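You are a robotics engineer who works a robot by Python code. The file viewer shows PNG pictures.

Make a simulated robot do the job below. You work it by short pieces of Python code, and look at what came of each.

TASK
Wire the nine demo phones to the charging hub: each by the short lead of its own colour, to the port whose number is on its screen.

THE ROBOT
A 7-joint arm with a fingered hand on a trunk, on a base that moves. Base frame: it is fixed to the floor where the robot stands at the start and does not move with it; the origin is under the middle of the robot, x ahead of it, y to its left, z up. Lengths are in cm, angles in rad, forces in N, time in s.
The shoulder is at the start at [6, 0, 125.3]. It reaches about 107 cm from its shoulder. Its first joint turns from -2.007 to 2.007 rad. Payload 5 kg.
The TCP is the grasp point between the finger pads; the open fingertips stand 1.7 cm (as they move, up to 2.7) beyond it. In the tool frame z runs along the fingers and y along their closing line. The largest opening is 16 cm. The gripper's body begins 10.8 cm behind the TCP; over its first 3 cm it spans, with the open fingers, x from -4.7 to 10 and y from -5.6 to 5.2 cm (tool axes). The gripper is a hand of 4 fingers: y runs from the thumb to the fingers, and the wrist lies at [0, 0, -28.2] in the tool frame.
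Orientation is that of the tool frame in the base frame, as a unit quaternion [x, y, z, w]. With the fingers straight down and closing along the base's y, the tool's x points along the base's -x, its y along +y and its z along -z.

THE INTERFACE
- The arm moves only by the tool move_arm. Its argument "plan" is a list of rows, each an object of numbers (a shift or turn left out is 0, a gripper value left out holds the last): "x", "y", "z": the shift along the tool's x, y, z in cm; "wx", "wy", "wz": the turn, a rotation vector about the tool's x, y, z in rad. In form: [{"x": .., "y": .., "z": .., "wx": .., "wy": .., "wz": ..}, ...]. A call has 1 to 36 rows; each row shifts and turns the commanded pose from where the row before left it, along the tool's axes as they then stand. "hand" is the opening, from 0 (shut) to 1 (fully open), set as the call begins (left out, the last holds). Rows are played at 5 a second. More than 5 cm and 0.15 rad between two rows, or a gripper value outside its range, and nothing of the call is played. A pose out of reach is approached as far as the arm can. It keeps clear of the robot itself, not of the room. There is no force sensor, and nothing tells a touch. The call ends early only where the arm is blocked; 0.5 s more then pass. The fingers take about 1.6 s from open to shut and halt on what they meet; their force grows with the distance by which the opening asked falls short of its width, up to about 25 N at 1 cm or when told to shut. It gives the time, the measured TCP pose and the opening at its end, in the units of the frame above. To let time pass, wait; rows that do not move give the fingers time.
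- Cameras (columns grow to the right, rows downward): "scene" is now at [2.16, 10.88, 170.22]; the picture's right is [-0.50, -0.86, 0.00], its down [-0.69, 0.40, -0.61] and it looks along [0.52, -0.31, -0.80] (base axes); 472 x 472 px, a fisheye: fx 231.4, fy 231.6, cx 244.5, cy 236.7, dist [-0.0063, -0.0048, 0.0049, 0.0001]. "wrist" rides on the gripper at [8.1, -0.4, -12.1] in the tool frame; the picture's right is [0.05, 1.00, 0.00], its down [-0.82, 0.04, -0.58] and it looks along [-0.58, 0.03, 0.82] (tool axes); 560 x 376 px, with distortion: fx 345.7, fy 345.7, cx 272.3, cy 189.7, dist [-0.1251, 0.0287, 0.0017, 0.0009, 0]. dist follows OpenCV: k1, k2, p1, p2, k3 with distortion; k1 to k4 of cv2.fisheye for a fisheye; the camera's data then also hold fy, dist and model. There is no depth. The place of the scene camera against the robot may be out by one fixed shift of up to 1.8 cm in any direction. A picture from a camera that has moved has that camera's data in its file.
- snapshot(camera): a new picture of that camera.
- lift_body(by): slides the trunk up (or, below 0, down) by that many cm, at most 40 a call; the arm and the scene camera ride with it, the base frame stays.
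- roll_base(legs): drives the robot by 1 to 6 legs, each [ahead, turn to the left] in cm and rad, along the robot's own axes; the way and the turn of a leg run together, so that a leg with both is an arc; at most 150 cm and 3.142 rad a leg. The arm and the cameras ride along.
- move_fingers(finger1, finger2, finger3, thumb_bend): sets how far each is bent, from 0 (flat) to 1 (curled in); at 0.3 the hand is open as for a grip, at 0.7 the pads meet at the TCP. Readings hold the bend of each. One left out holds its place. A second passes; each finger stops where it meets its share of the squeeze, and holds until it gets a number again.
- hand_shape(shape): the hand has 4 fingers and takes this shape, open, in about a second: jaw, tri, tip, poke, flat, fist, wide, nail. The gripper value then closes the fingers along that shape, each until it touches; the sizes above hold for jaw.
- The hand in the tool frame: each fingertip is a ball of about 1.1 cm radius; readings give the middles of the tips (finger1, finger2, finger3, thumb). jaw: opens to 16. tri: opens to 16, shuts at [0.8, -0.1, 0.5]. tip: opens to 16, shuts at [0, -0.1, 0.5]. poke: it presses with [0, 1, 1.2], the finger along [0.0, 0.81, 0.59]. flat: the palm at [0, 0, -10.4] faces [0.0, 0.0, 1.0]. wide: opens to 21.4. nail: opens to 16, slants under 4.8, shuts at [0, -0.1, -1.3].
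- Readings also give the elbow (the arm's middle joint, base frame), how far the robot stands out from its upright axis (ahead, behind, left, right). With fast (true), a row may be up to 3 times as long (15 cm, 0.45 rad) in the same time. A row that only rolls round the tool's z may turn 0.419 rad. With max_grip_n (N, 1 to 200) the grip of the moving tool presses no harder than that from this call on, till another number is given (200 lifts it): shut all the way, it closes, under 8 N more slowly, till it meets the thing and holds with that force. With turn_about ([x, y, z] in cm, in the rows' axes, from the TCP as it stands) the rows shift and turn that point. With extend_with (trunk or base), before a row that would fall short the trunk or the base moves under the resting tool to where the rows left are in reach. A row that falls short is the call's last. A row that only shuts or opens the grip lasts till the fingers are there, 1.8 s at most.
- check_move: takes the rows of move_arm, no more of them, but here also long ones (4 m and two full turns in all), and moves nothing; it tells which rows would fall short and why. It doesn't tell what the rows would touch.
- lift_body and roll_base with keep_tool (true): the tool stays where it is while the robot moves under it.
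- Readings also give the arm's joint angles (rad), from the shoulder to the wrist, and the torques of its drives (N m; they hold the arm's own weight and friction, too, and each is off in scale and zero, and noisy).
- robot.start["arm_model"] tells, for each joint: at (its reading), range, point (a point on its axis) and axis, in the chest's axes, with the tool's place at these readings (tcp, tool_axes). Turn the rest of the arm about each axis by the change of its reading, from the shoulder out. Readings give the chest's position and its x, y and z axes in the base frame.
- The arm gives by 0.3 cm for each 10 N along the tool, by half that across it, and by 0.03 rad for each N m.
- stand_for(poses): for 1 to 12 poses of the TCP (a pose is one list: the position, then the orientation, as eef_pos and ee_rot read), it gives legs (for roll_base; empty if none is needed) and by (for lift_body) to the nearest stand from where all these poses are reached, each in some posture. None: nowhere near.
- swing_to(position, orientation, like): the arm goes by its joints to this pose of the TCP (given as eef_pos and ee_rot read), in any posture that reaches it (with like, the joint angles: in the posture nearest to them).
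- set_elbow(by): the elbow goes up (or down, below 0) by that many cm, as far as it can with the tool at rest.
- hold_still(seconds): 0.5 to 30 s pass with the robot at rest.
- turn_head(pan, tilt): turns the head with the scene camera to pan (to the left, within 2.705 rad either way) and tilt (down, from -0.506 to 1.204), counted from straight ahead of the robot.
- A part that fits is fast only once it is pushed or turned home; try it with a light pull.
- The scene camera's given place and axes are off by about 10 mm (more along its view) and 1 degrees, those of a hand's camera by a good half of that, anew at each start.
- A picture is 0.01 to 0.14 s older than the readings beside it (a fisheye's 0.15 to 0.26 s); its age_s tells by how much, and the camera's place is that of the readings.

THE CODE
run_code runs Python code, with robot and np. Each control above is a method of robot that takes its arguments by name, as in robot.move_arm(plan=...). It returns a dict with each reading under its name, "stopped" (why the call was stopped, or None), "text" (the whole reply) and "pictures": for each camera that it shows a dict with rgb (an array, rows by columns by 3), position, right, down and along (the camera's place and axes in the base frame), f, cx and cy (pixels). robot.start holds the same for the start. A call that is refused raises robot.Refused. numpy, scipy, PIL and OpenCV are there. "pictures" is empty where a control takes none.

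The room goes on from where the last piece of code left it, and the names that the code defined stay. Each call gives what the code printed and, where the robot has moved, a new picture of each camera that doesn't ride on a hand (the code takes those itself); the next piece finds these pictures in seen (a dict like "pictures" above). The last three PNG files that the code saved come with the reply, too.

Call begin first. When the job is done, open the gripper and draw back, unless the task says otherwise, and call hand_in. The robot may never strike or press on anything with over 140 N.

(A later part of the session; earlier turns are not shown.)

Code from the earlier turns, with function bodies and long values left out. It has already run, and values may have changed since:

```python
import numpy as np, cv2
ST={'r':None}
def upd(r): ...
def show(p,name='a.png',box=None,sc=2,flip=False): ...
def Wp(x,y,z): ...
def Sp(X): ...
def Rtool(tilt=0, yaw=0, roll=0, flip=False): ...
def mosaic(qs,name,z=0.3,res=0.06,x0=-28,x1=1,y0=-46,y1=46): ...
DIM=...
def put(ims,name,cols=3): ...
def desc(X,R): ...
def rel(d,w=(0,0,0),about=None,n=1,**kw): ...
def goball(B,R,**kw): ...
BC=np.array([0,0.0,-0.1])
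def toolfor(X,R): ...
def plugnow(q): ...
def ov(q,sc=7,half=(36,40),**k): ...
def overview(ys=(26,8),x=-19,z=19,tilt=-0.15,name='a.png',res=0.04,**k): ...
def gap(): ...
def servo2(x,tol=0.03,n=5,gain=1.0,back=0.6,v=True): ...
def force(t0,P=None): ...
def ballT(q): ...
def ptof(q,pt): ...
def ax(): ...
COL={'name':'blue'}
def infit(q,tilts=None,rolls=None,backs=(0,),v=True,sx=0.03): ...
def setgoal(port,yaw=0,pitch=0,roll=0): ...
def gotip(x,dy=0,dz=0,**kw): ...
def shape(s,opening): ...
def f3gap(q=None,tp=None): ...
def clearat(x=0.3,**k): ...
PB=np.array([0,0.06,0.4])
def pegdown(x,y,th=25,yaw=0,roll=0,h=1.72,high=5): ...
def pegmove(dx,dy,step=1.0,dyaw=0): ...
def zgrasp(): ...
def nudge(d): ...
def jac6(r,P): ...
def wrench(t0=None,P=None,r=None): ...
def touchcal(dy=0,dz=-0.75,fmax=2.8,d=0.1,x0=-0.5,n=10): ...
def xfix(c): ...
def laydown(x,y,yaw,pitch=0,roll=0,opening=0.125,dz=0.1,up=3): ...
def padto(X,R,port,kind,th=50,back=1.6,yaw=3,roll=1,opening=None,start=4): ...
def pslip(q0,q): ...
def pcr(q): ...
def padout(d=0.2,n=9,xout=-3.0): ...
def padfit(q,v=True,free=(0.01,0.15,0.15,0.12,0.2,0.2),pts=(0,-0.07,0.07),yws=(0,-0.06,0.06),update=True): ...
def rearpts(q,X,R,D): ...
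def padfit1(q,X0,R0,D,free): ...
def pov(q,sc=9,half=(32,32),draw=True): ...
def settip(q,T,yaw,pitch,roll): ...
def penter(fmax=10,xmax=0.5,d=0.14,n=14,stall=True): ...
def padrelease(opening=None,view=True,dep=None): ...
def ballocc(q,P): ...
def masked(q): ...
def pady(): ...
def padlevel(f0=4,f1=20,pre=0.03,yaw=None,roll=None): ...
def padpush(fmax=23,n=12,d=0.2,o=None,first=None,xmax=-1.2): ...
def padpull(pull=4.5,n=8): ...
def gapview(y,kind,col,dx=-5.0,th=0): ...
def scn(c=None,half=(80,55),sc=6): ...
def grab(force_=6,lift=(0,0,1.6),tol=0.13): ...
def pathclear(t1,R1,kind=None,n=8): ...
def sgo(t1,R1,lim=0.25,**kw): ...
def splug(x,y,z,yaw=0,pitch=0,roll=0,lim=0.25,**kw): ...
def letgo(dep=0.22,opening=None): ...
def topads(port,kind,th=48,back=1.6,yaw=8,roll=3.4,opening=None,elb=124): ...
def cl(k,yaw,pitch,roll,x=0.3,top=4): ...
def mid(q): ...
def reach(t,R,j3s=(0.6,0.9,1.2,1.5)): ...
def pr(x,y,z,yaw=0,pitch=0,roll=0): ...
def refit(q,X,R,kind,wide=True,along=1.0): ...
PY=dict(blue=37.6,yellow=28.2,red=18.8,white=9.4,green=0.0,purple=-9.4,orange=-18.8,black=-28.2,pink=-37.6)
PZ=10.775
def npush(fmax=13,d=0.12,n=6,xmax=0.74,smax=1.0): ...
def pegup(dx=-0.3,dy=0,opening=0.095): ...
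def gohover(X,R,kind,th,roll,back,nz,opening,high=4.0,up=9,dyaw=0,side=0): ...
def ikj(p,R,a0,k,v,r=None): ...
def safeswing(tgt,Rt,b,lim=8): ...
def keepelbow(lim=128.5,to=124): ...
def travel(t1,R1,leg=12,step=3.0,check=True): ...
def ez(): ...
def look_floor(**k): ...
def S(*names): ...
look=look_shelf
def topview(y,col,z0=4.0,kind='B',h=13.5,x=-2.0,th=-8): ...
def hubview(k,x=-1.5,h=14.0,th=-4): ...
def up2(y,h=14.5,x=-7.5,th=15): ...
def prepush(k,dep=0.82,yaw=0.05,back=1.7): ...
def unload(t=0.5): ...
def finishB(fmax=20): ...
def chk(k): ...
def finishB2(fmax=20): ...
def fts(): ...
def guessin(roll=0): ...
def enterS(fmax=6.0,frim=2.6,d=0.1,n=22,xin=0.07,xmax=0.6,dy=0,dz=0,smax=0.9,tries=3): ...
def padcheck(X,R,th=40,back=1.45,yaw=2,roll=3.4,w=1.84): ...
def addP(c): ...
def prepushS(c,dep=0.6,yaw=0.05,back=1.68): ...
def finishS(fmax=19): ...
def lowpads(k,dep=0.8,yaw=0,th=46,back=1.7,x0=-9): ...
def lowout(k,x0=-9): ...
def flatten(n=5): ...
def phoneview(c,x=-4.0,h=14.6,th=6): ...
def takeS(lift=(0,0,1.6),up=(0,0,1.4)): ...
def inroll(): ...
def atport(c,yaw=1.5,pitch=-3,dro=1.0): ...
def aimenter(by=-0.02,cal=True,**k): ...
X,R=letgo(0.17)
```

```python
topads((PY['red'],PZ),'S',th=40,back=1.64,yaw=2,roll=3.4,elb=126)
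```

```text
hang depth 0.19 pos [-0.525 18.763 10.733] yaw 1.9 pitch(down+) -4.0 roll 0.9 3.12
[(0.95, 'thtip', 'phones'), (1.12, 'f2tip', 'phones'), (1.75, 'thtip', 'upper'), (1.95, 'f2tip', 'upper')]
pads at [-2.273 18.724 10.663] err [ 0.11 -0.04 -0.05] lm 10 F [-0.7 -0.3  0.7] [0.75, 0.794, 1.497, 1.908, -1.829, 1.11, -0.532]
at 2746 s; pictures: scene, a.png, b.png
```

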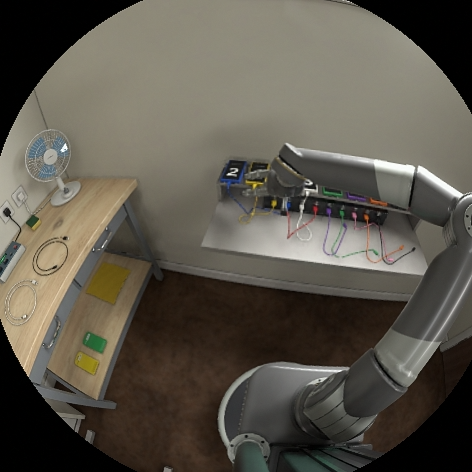

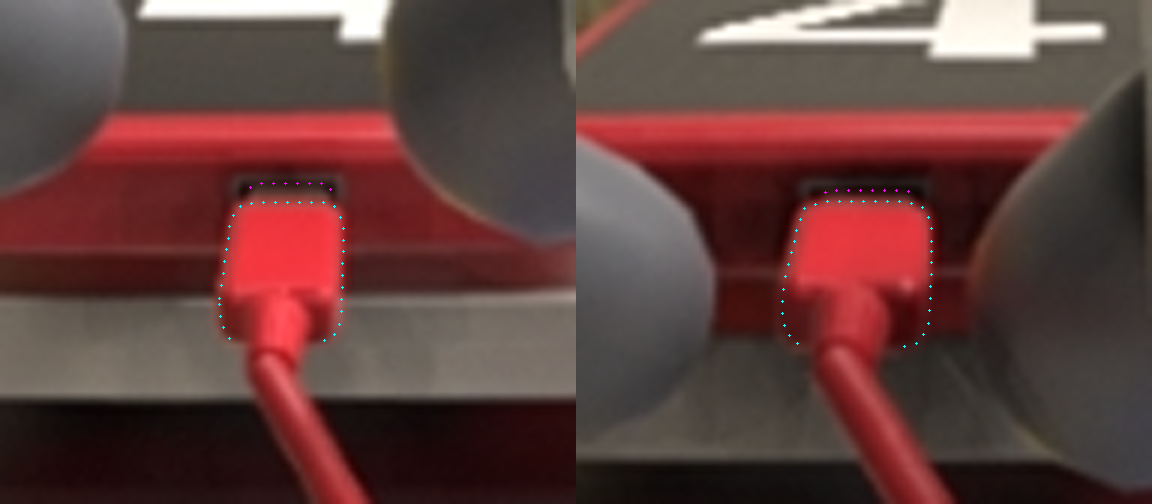

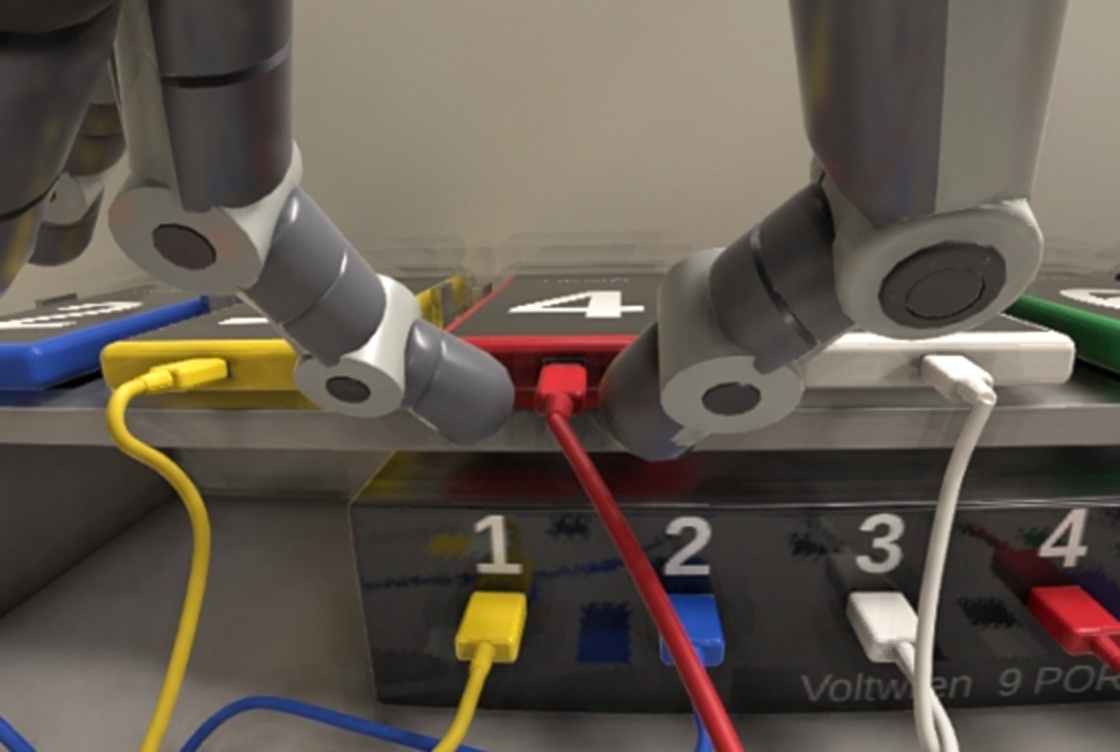

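```python
rel((0.1,0,0)); q=look(); print(Sp(ballT(q)[0]))
X,R=finishS(); addP('red')
```

```text
[-2.127 18.735 10.634]
shut [-2.12  18.725 10.643] 0.67 level [-2.112 18.712 10.736] 0.56 F [-0.7  0.6  0.7] [0.01, 0.69, 0.01, 0.69] -0.04
 push lm 9 [-2.068 18.717 10.749] F [4.  0.5 2.2] slip [ 1.1 -0.3  1. ] f3 2.81
 push lm 8 [-2.018 18.72  10.749] F [6.6 0.4 1.5] slip [ 1.4 -0.4  1. ] f3 2.78
 push lm 9 [-1.897 18.754 10.805] F [9.3 1.5 1.5] slip [ 1.6 -0.1  1. ] f3 2.78
 push lm 9 [-1.818 18.729 10.703] F [11.   0.2  1.8] slip [ 1.8 -0.9  1. ] f3 2.66
 push lm 8 [-1.721 18.734 10.743] F [12.9  0.6  1.6] slip [ 2.  -0.9  1. ] f3 2.66
 push lm 10 [-1.433 18.682 10.722] F [ 9.7 -0.5  2.1] slip [ 1.7 -0.9  1. ] f3 2.55
 push lm 10 [-1.423 18.692 10.747] F [14.7  0.8  1.2] slip [ 1.7 -0.7  1. ] f3 2.57
 push lm 10 [-1.414 18.696 10.744] F [18.7  1.3  2.5] slip [ 2.  -0.8  1. ] f3 2.61
 push lm 9 [-1.414 18.744 10.764] F [25.3  1.9  0.9] slip [ 0.5 -0.9  1. ] f3 2.81
 unload [-0.  -2.  -0.2]
hang depth 0.70 pos [-0.022 18.799 10.775] yaw 1.3 pitch(down+) -0.4 roll -0.1 1.56
at 2761 s; pictures: scene, c.png, a.png, b.png
```

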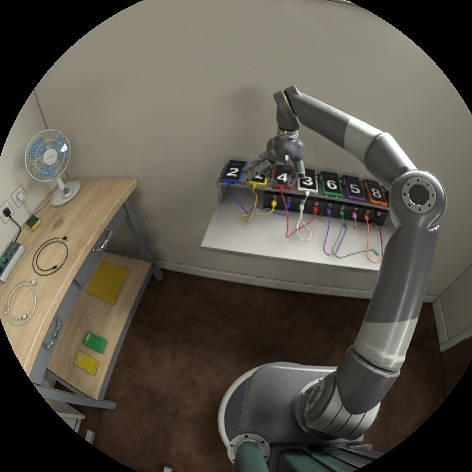

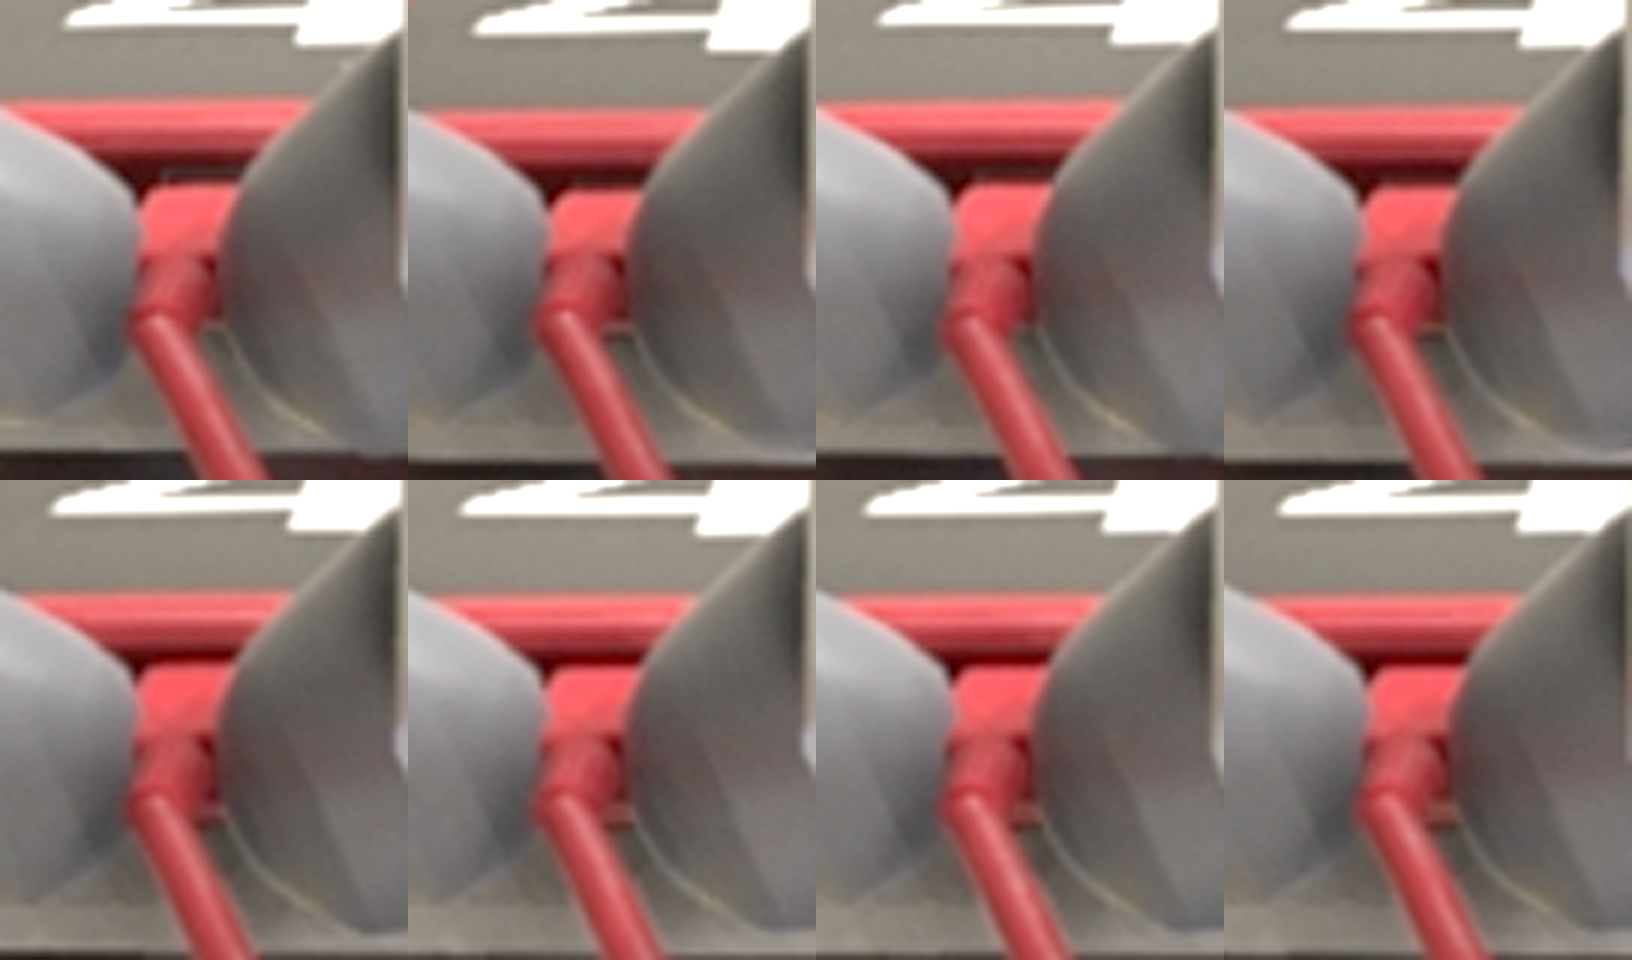

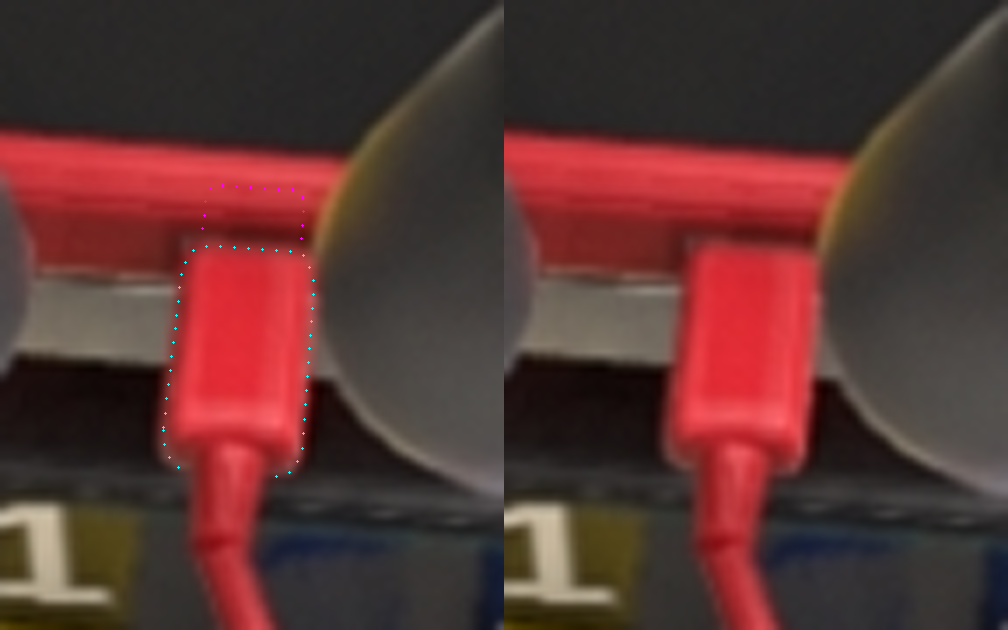

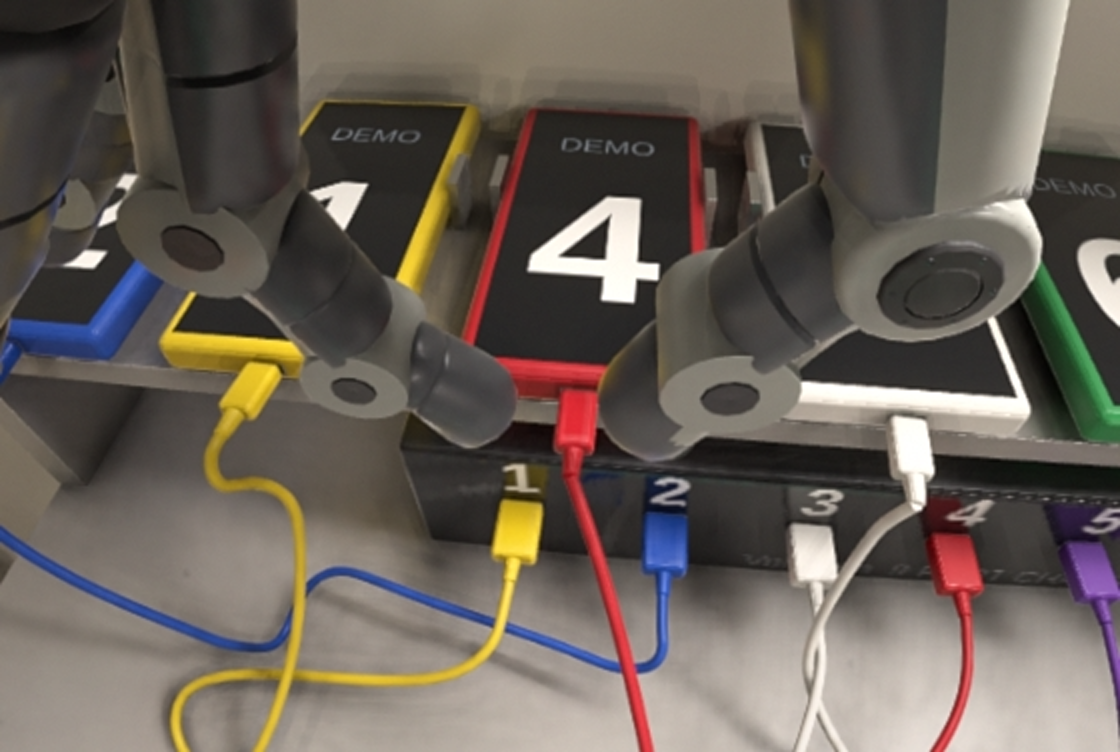

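```python
Rt=Rtool(np.radians(0),0,0); travel(Wp(-10,15,19)-Rt@BC,Rt); travel(Wp(-17,2,20)-Rt@BC,Rt)
qs=overview(ys=(2,-14,-30),x=-17,z=20,res=0.045)
show(qs[1],'b.png',flip=True)
```

```text
goto err [-0.01  0.3   0.27] 0.005
at 2774 s; pictures: scene, a.png, b.png
```

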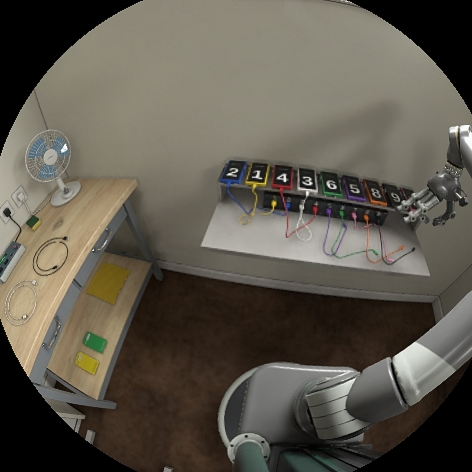

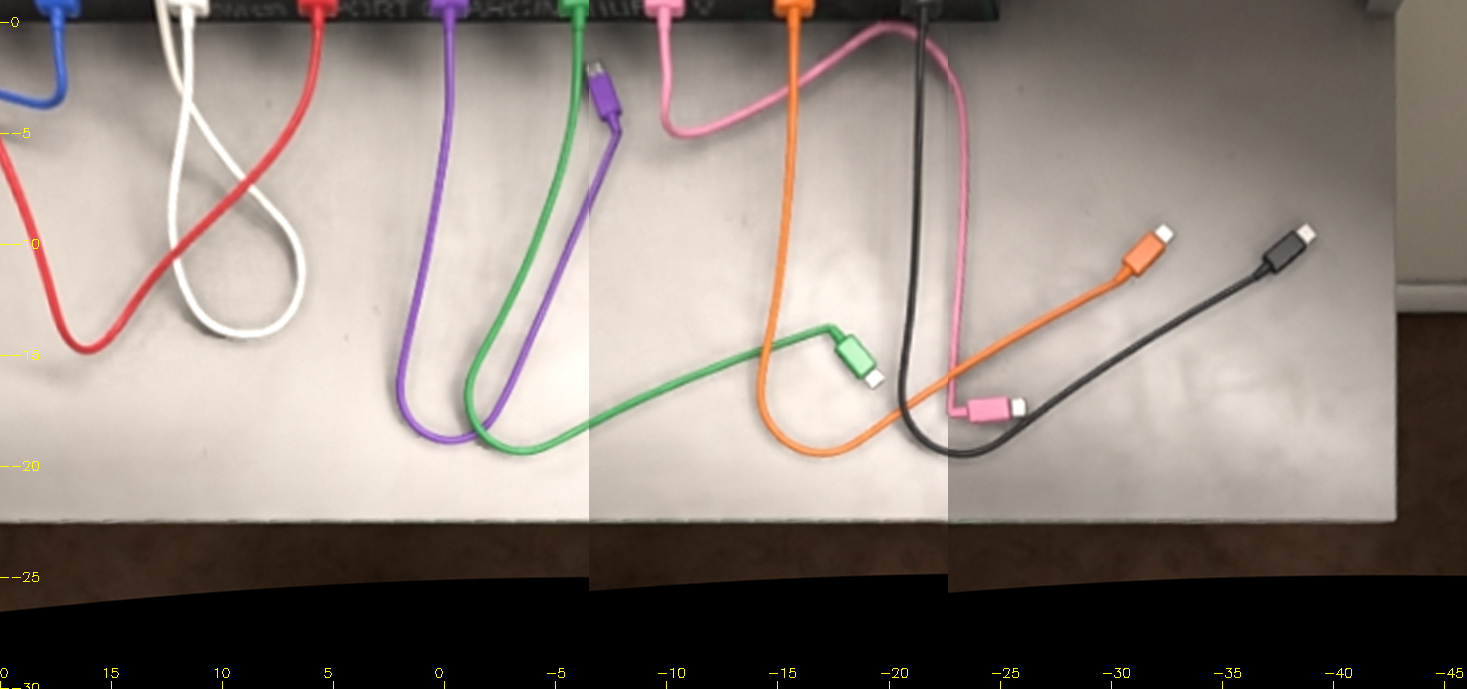

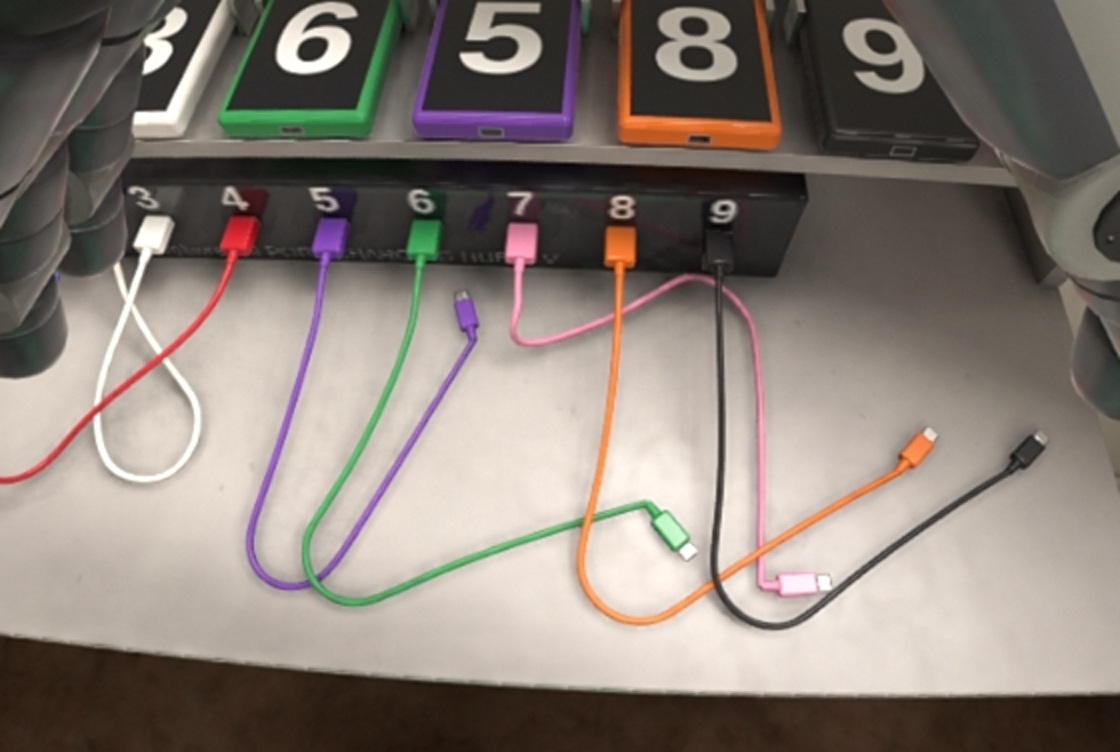

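```python
COL['name']='green'
Rt=Rtool(np.radians(20),0,0); travel(Wp(-16.5,-6,12)-Rt@PB,Rt)
q=pegdown(-16.0,-5.6,th=20,yaw=0,h=1.64,high=4); show(q,'a.png',flip=True)
q=pegmove(-1.0,3.5,step=0.7); show(q,'b.png',flip=True)
q=pegmove(-0.8,3.5,step=0.7); show(q,'c.png',flip=True)
```

```text
peg 1 [-16.097  -5.726   1.983] [0.1 0.1 0.7]
 peg 2 [-15.896  -5.512   1.607] [-0.1  0.5 -0.1]
 peg 4 [-16.838  -2.082   1.638] [ 0.8  1.1 -2.7]
 peg 4 [-17.662   1.394   1.589] [-1.2  2.2 -5.4]
at 2786 s; pictures: scene, a.png, b.png, c.png
```

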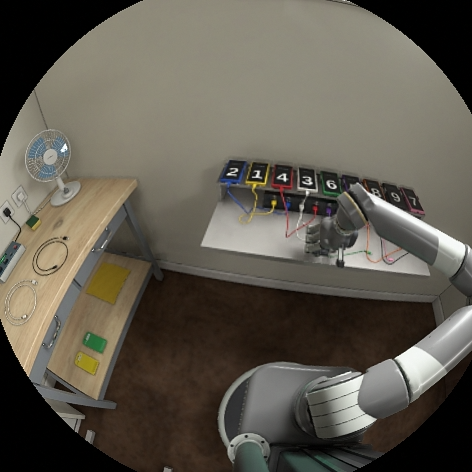

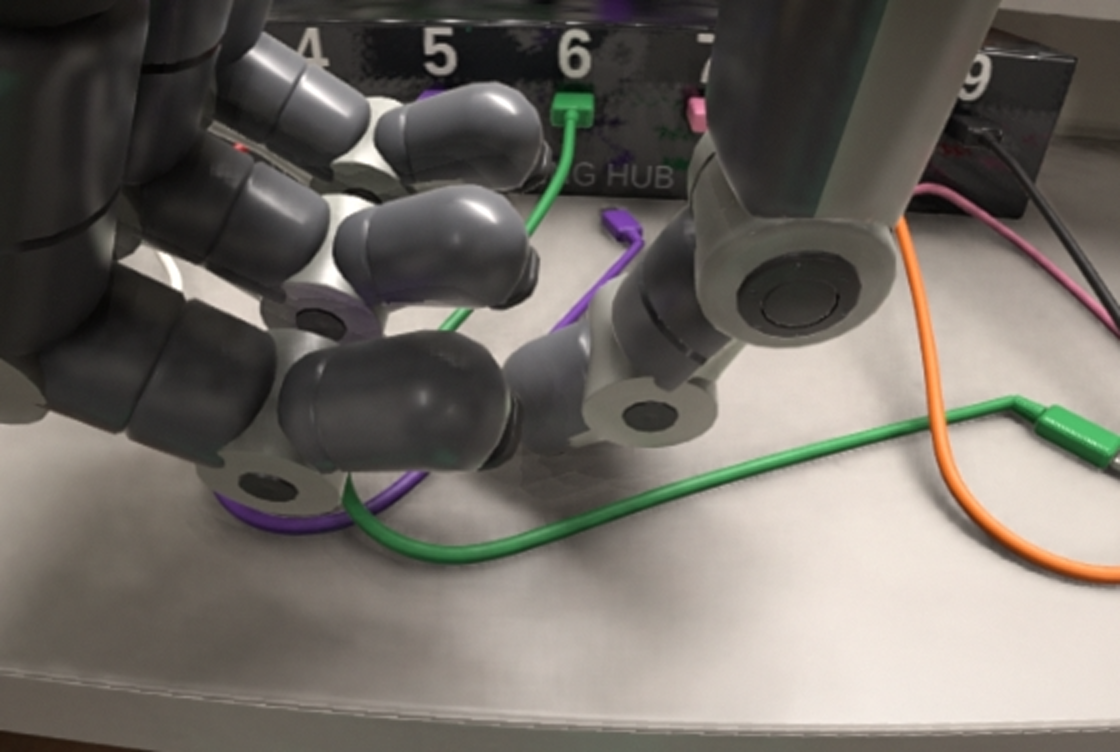

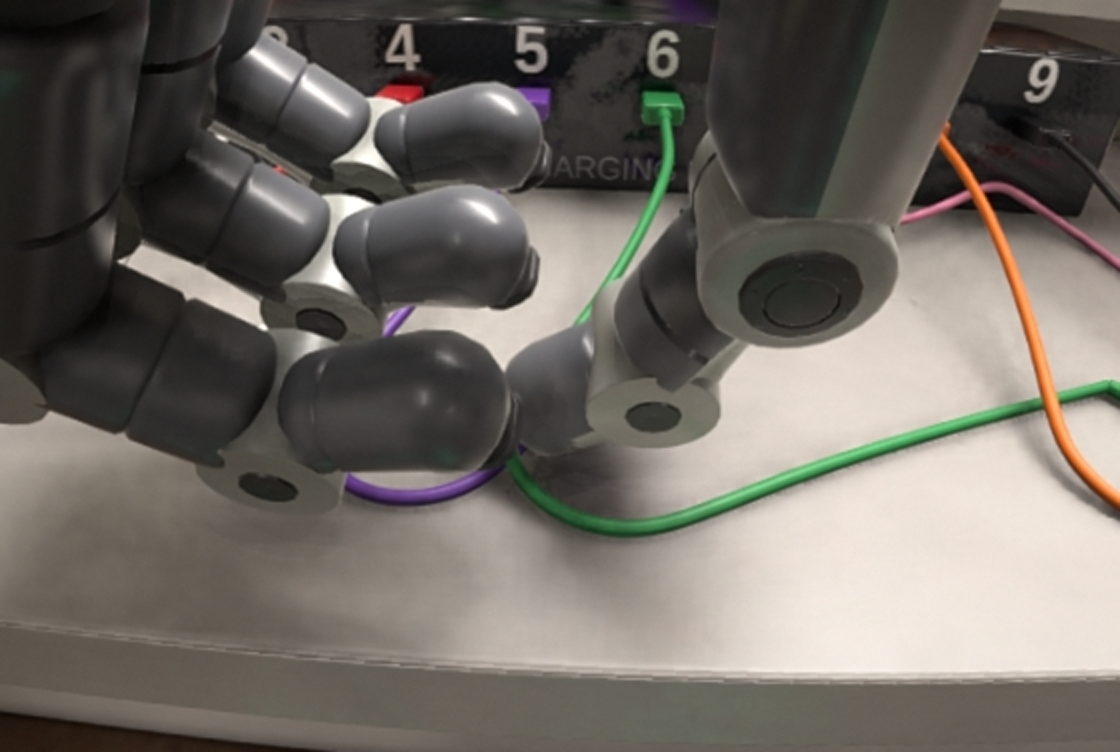

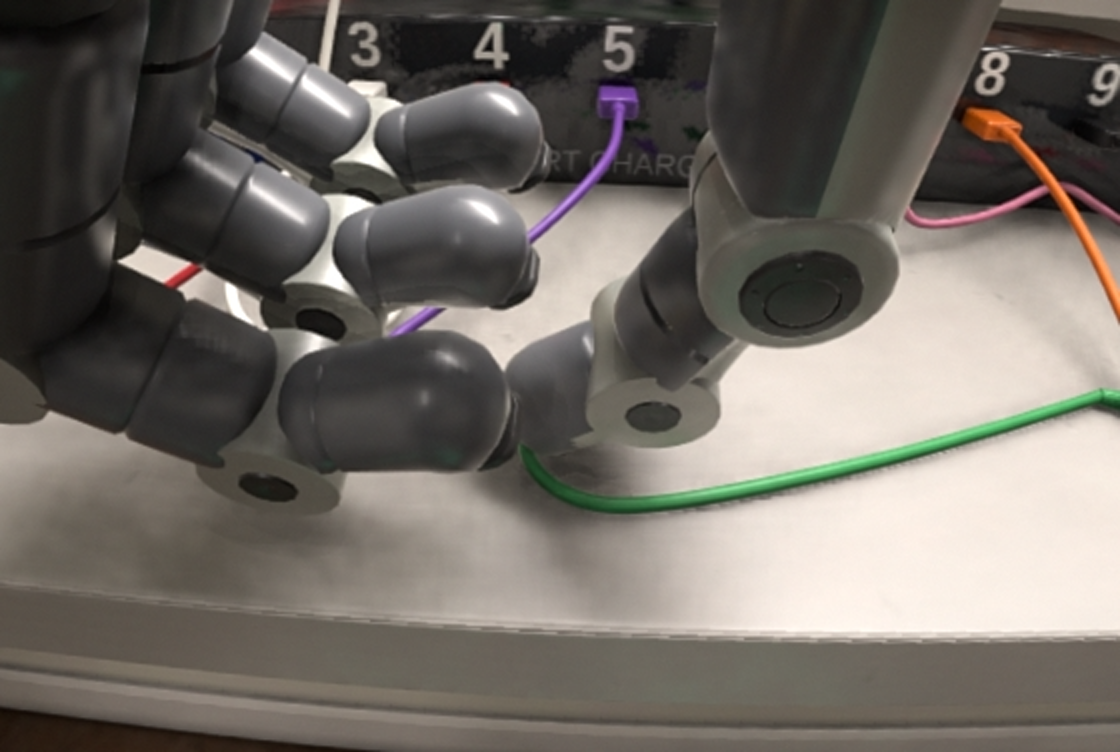

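```python
rel((0.3,-0.3,0.12)); q=look(); print(ptof(q,PB),force(ST['t0']).round(1))
q=pegmove(0.3,2.2,step=0.6); show(q,'a.png',flip=True); put([scn(Wp(-12,-5,0),(55,35),8)],'c.png')
```

```text
[-17.493   1.2     1.68 ] [ 1.   0.2 -1. ]
 peg 3 [-17.213   3.285   1.69 ] [-0.1  0.2 -1.3]
at 2788 s; pictures: scene, a.png, c.png
```

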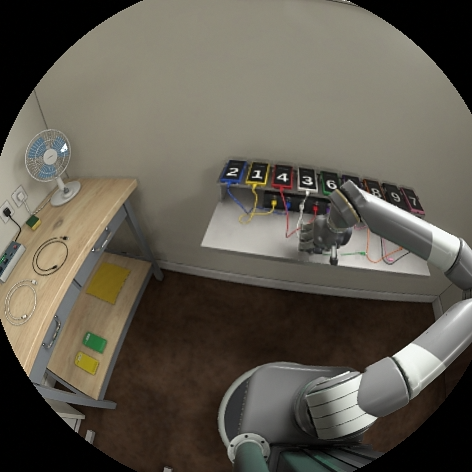

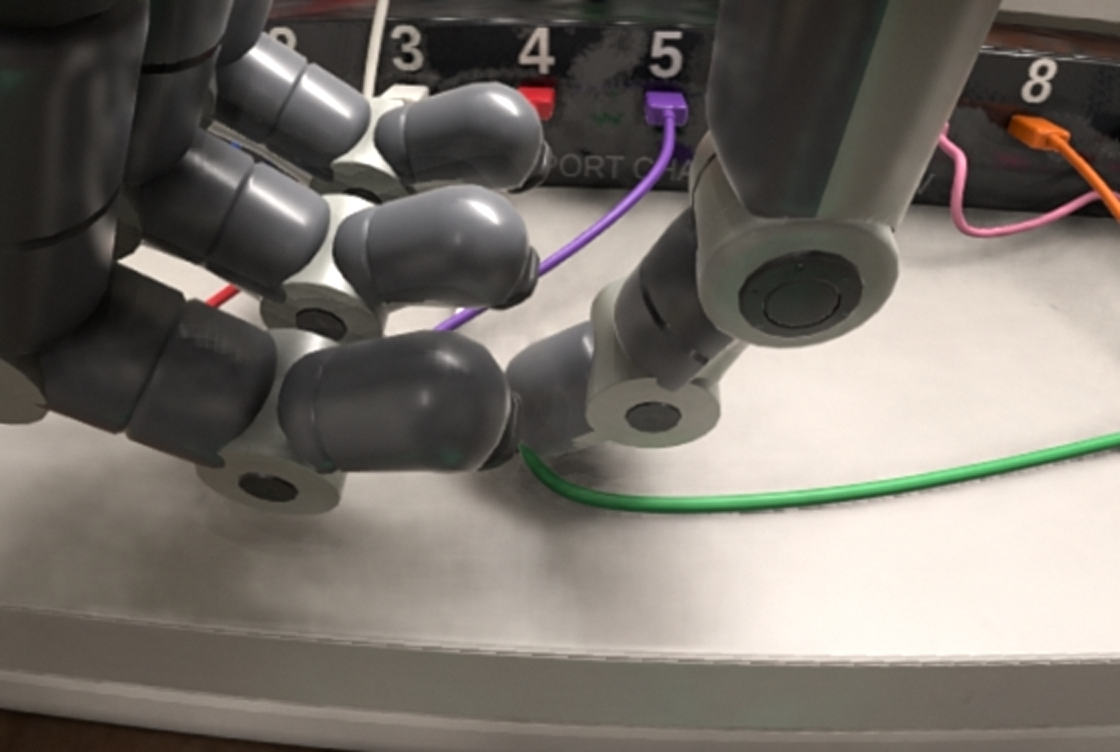

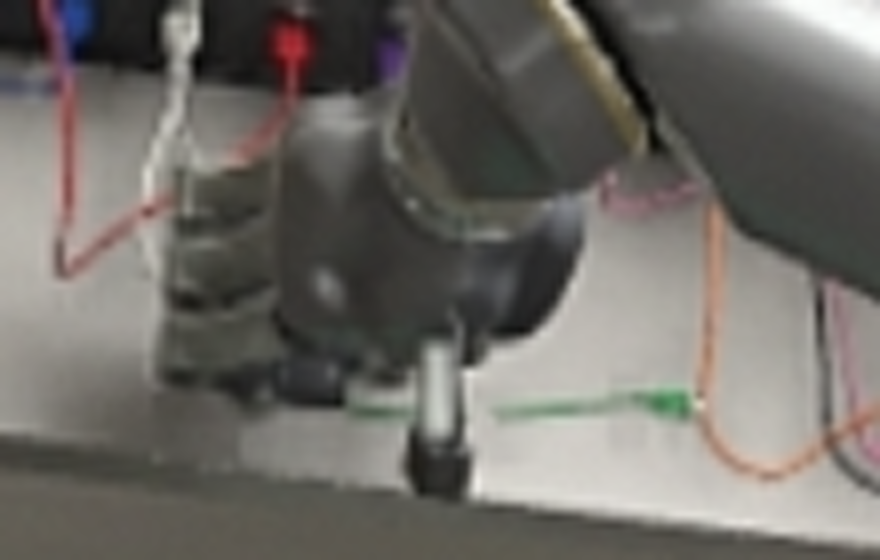

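```python
q=pegmove(0.4,2.6,step=0.6); rel((0.5,-0.6,0.15)); q=pegup(dx=0.3,dy=-0.3)
goball(Wp(-16,-5,14),Rtool(np.radians(-3),0,0)); shape('wide',1.0) if False else None; upd(robot.hand_shape(shape='wide')); q=look(); show(q,'b.png',flip=True); mosaic([q],'a.png',res=0.035,x0=-25,x1=1,y0=-24,y1=14)
```

```text
peg 1 [-16.609   5.841   1.705] [-0.5  1.2 -1.1]
at 2799 s; pictures: scene, b.png, a.png
```

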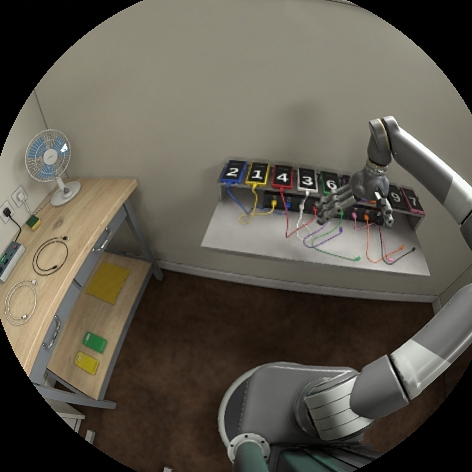

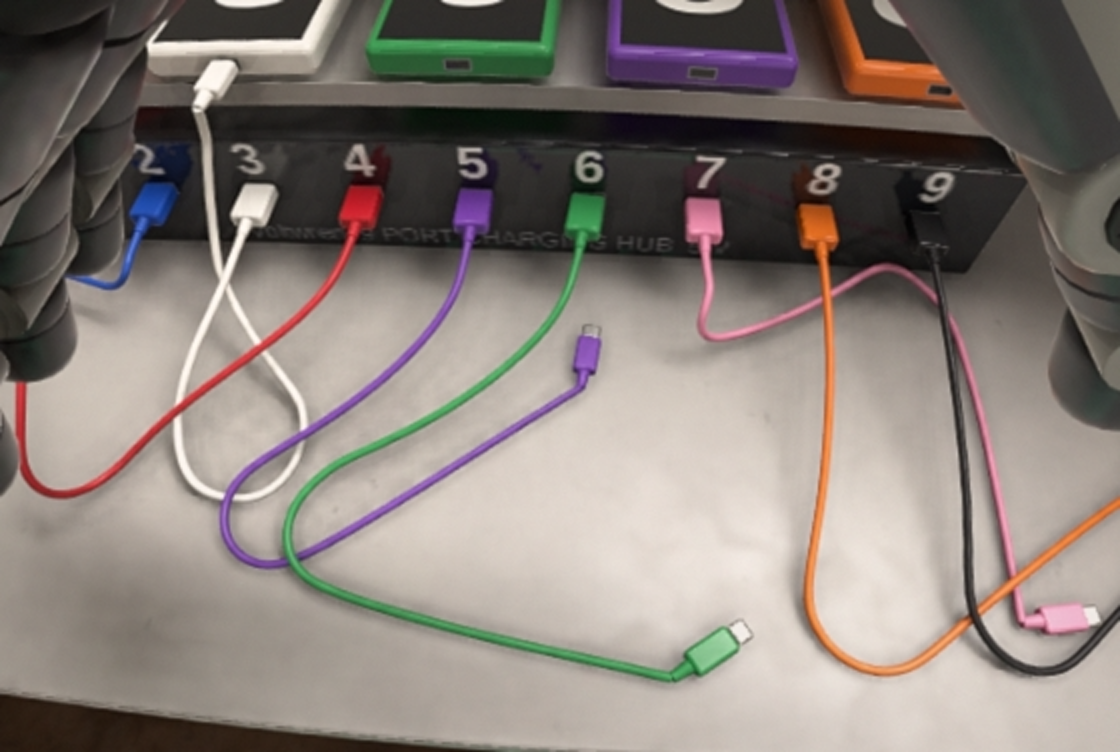

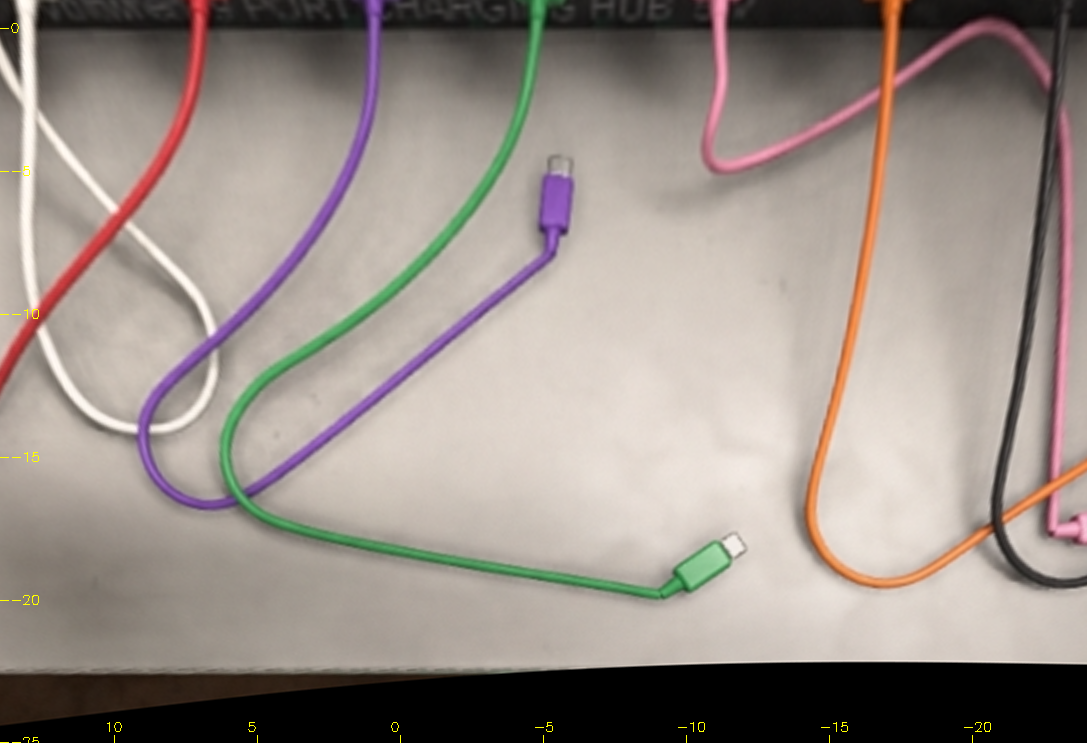

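```python
COL['name']='purple'; shape('nail',0.1)
q=pegdown(-11.0,-3.6,th=22,yaw=10,h=2.3,high=5); show(q,'a.png',flip=True)
q=pegmove(1.8,1.4,step=0.6); rel((0,0,-0.62)); q=look(); print(ptof(q,PB),force(ST['t0']).round(1)); show(q,'b.png',flip=True)
q=pegmove(-2.3,-2.3,step=0.6); show(q,'c.png',flip=True)
```

```text
peg 2 [-11.18   -3.575   2.725] [ 0.9  0.  -1.5]
 peg 3 [-10.886  -3.61    2.304] [0.1 0.3 0.1]
 peg 0 [-9.02  -2.126  2.184] [0.1 0.  1. ]
[-9.068 -2.176  1.8  ] [ 0.3  0.3 -0. ]
 peg 3 [-11.372  -4.371   1.692] [ 0.   0.6 -0.1]
at 2813 s; pictures: scene, a.png, b.png, c.png
```

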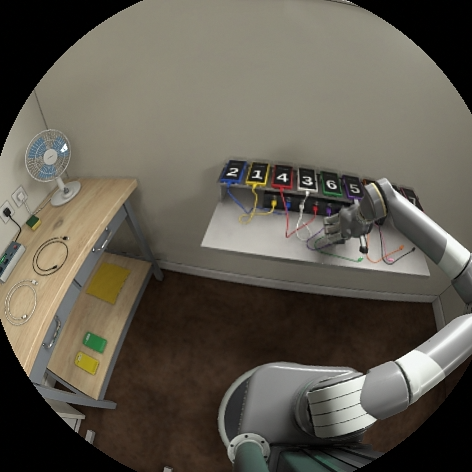

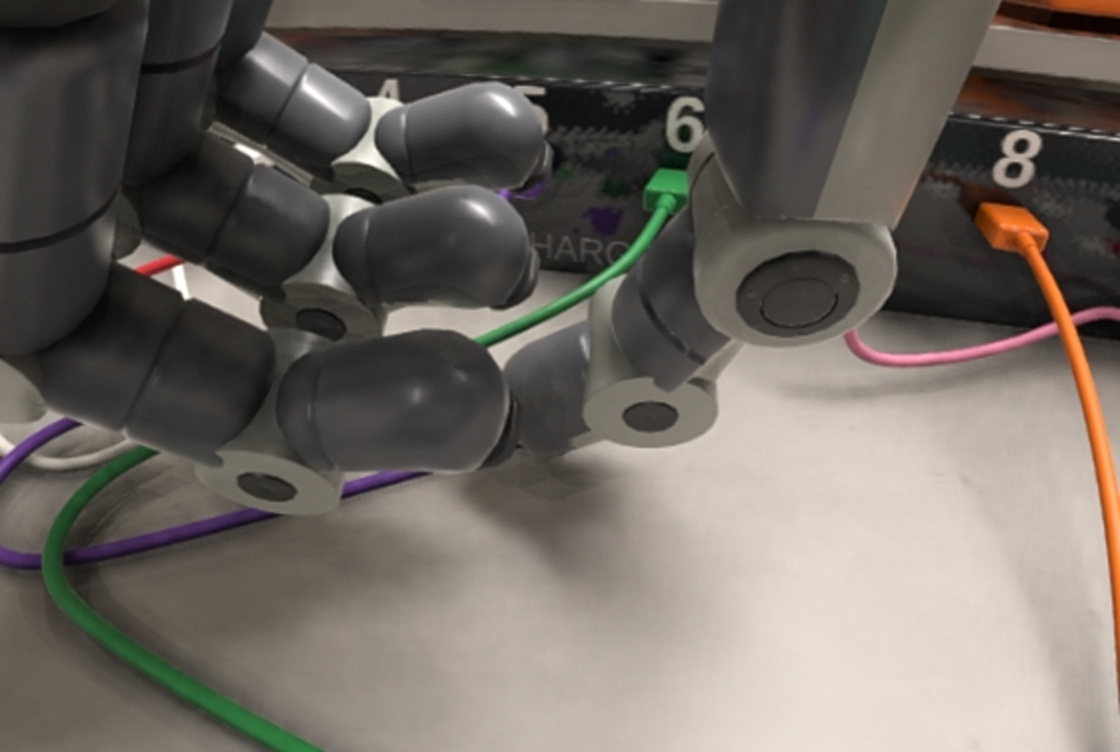

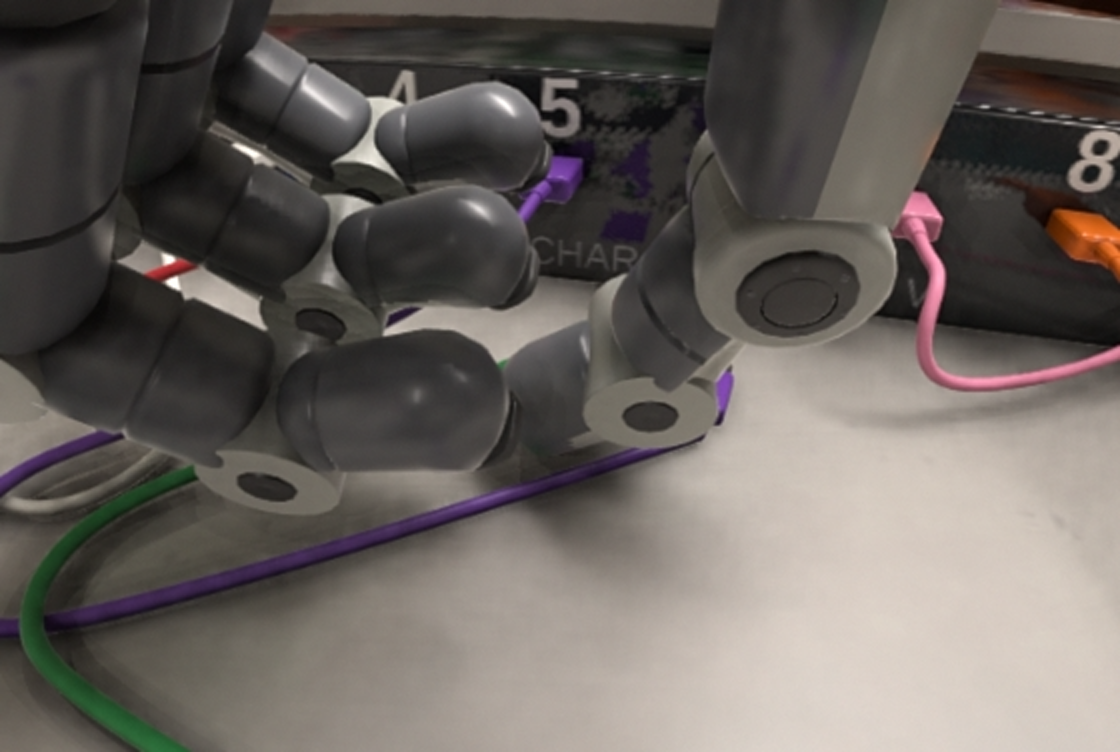

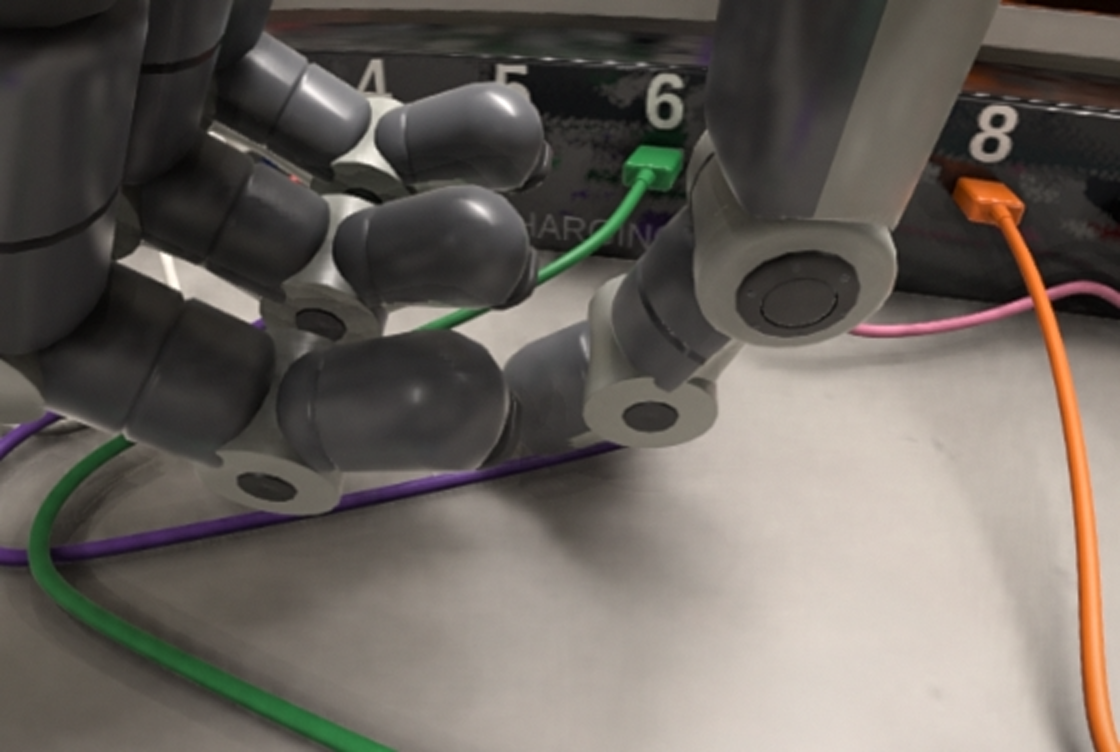

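```python
q=pegmove(-3.2,-1.4,step=0.6); show(q,'c.png',flip=True); rel((0.4,0.2,0.15)); q=pegup(dx=0.2,dy=0.1)
goball(Wp(-16,-7,14),Rtool(np.radians(-3),0,0)); upd(robot.hand_shape(shape='wide')); q=look(); show(q,'b.png',flip=True); mosaic([q],'a.png',res=0.035,x0=-25,x1=1,y0=-24,y1=14)
```

```text
peg 2 [-14.529  -5.871   1.795] [-0.5 -0.  -1.2]
at 2823 s; pictures: scene, c.png, b.png, a.png
```

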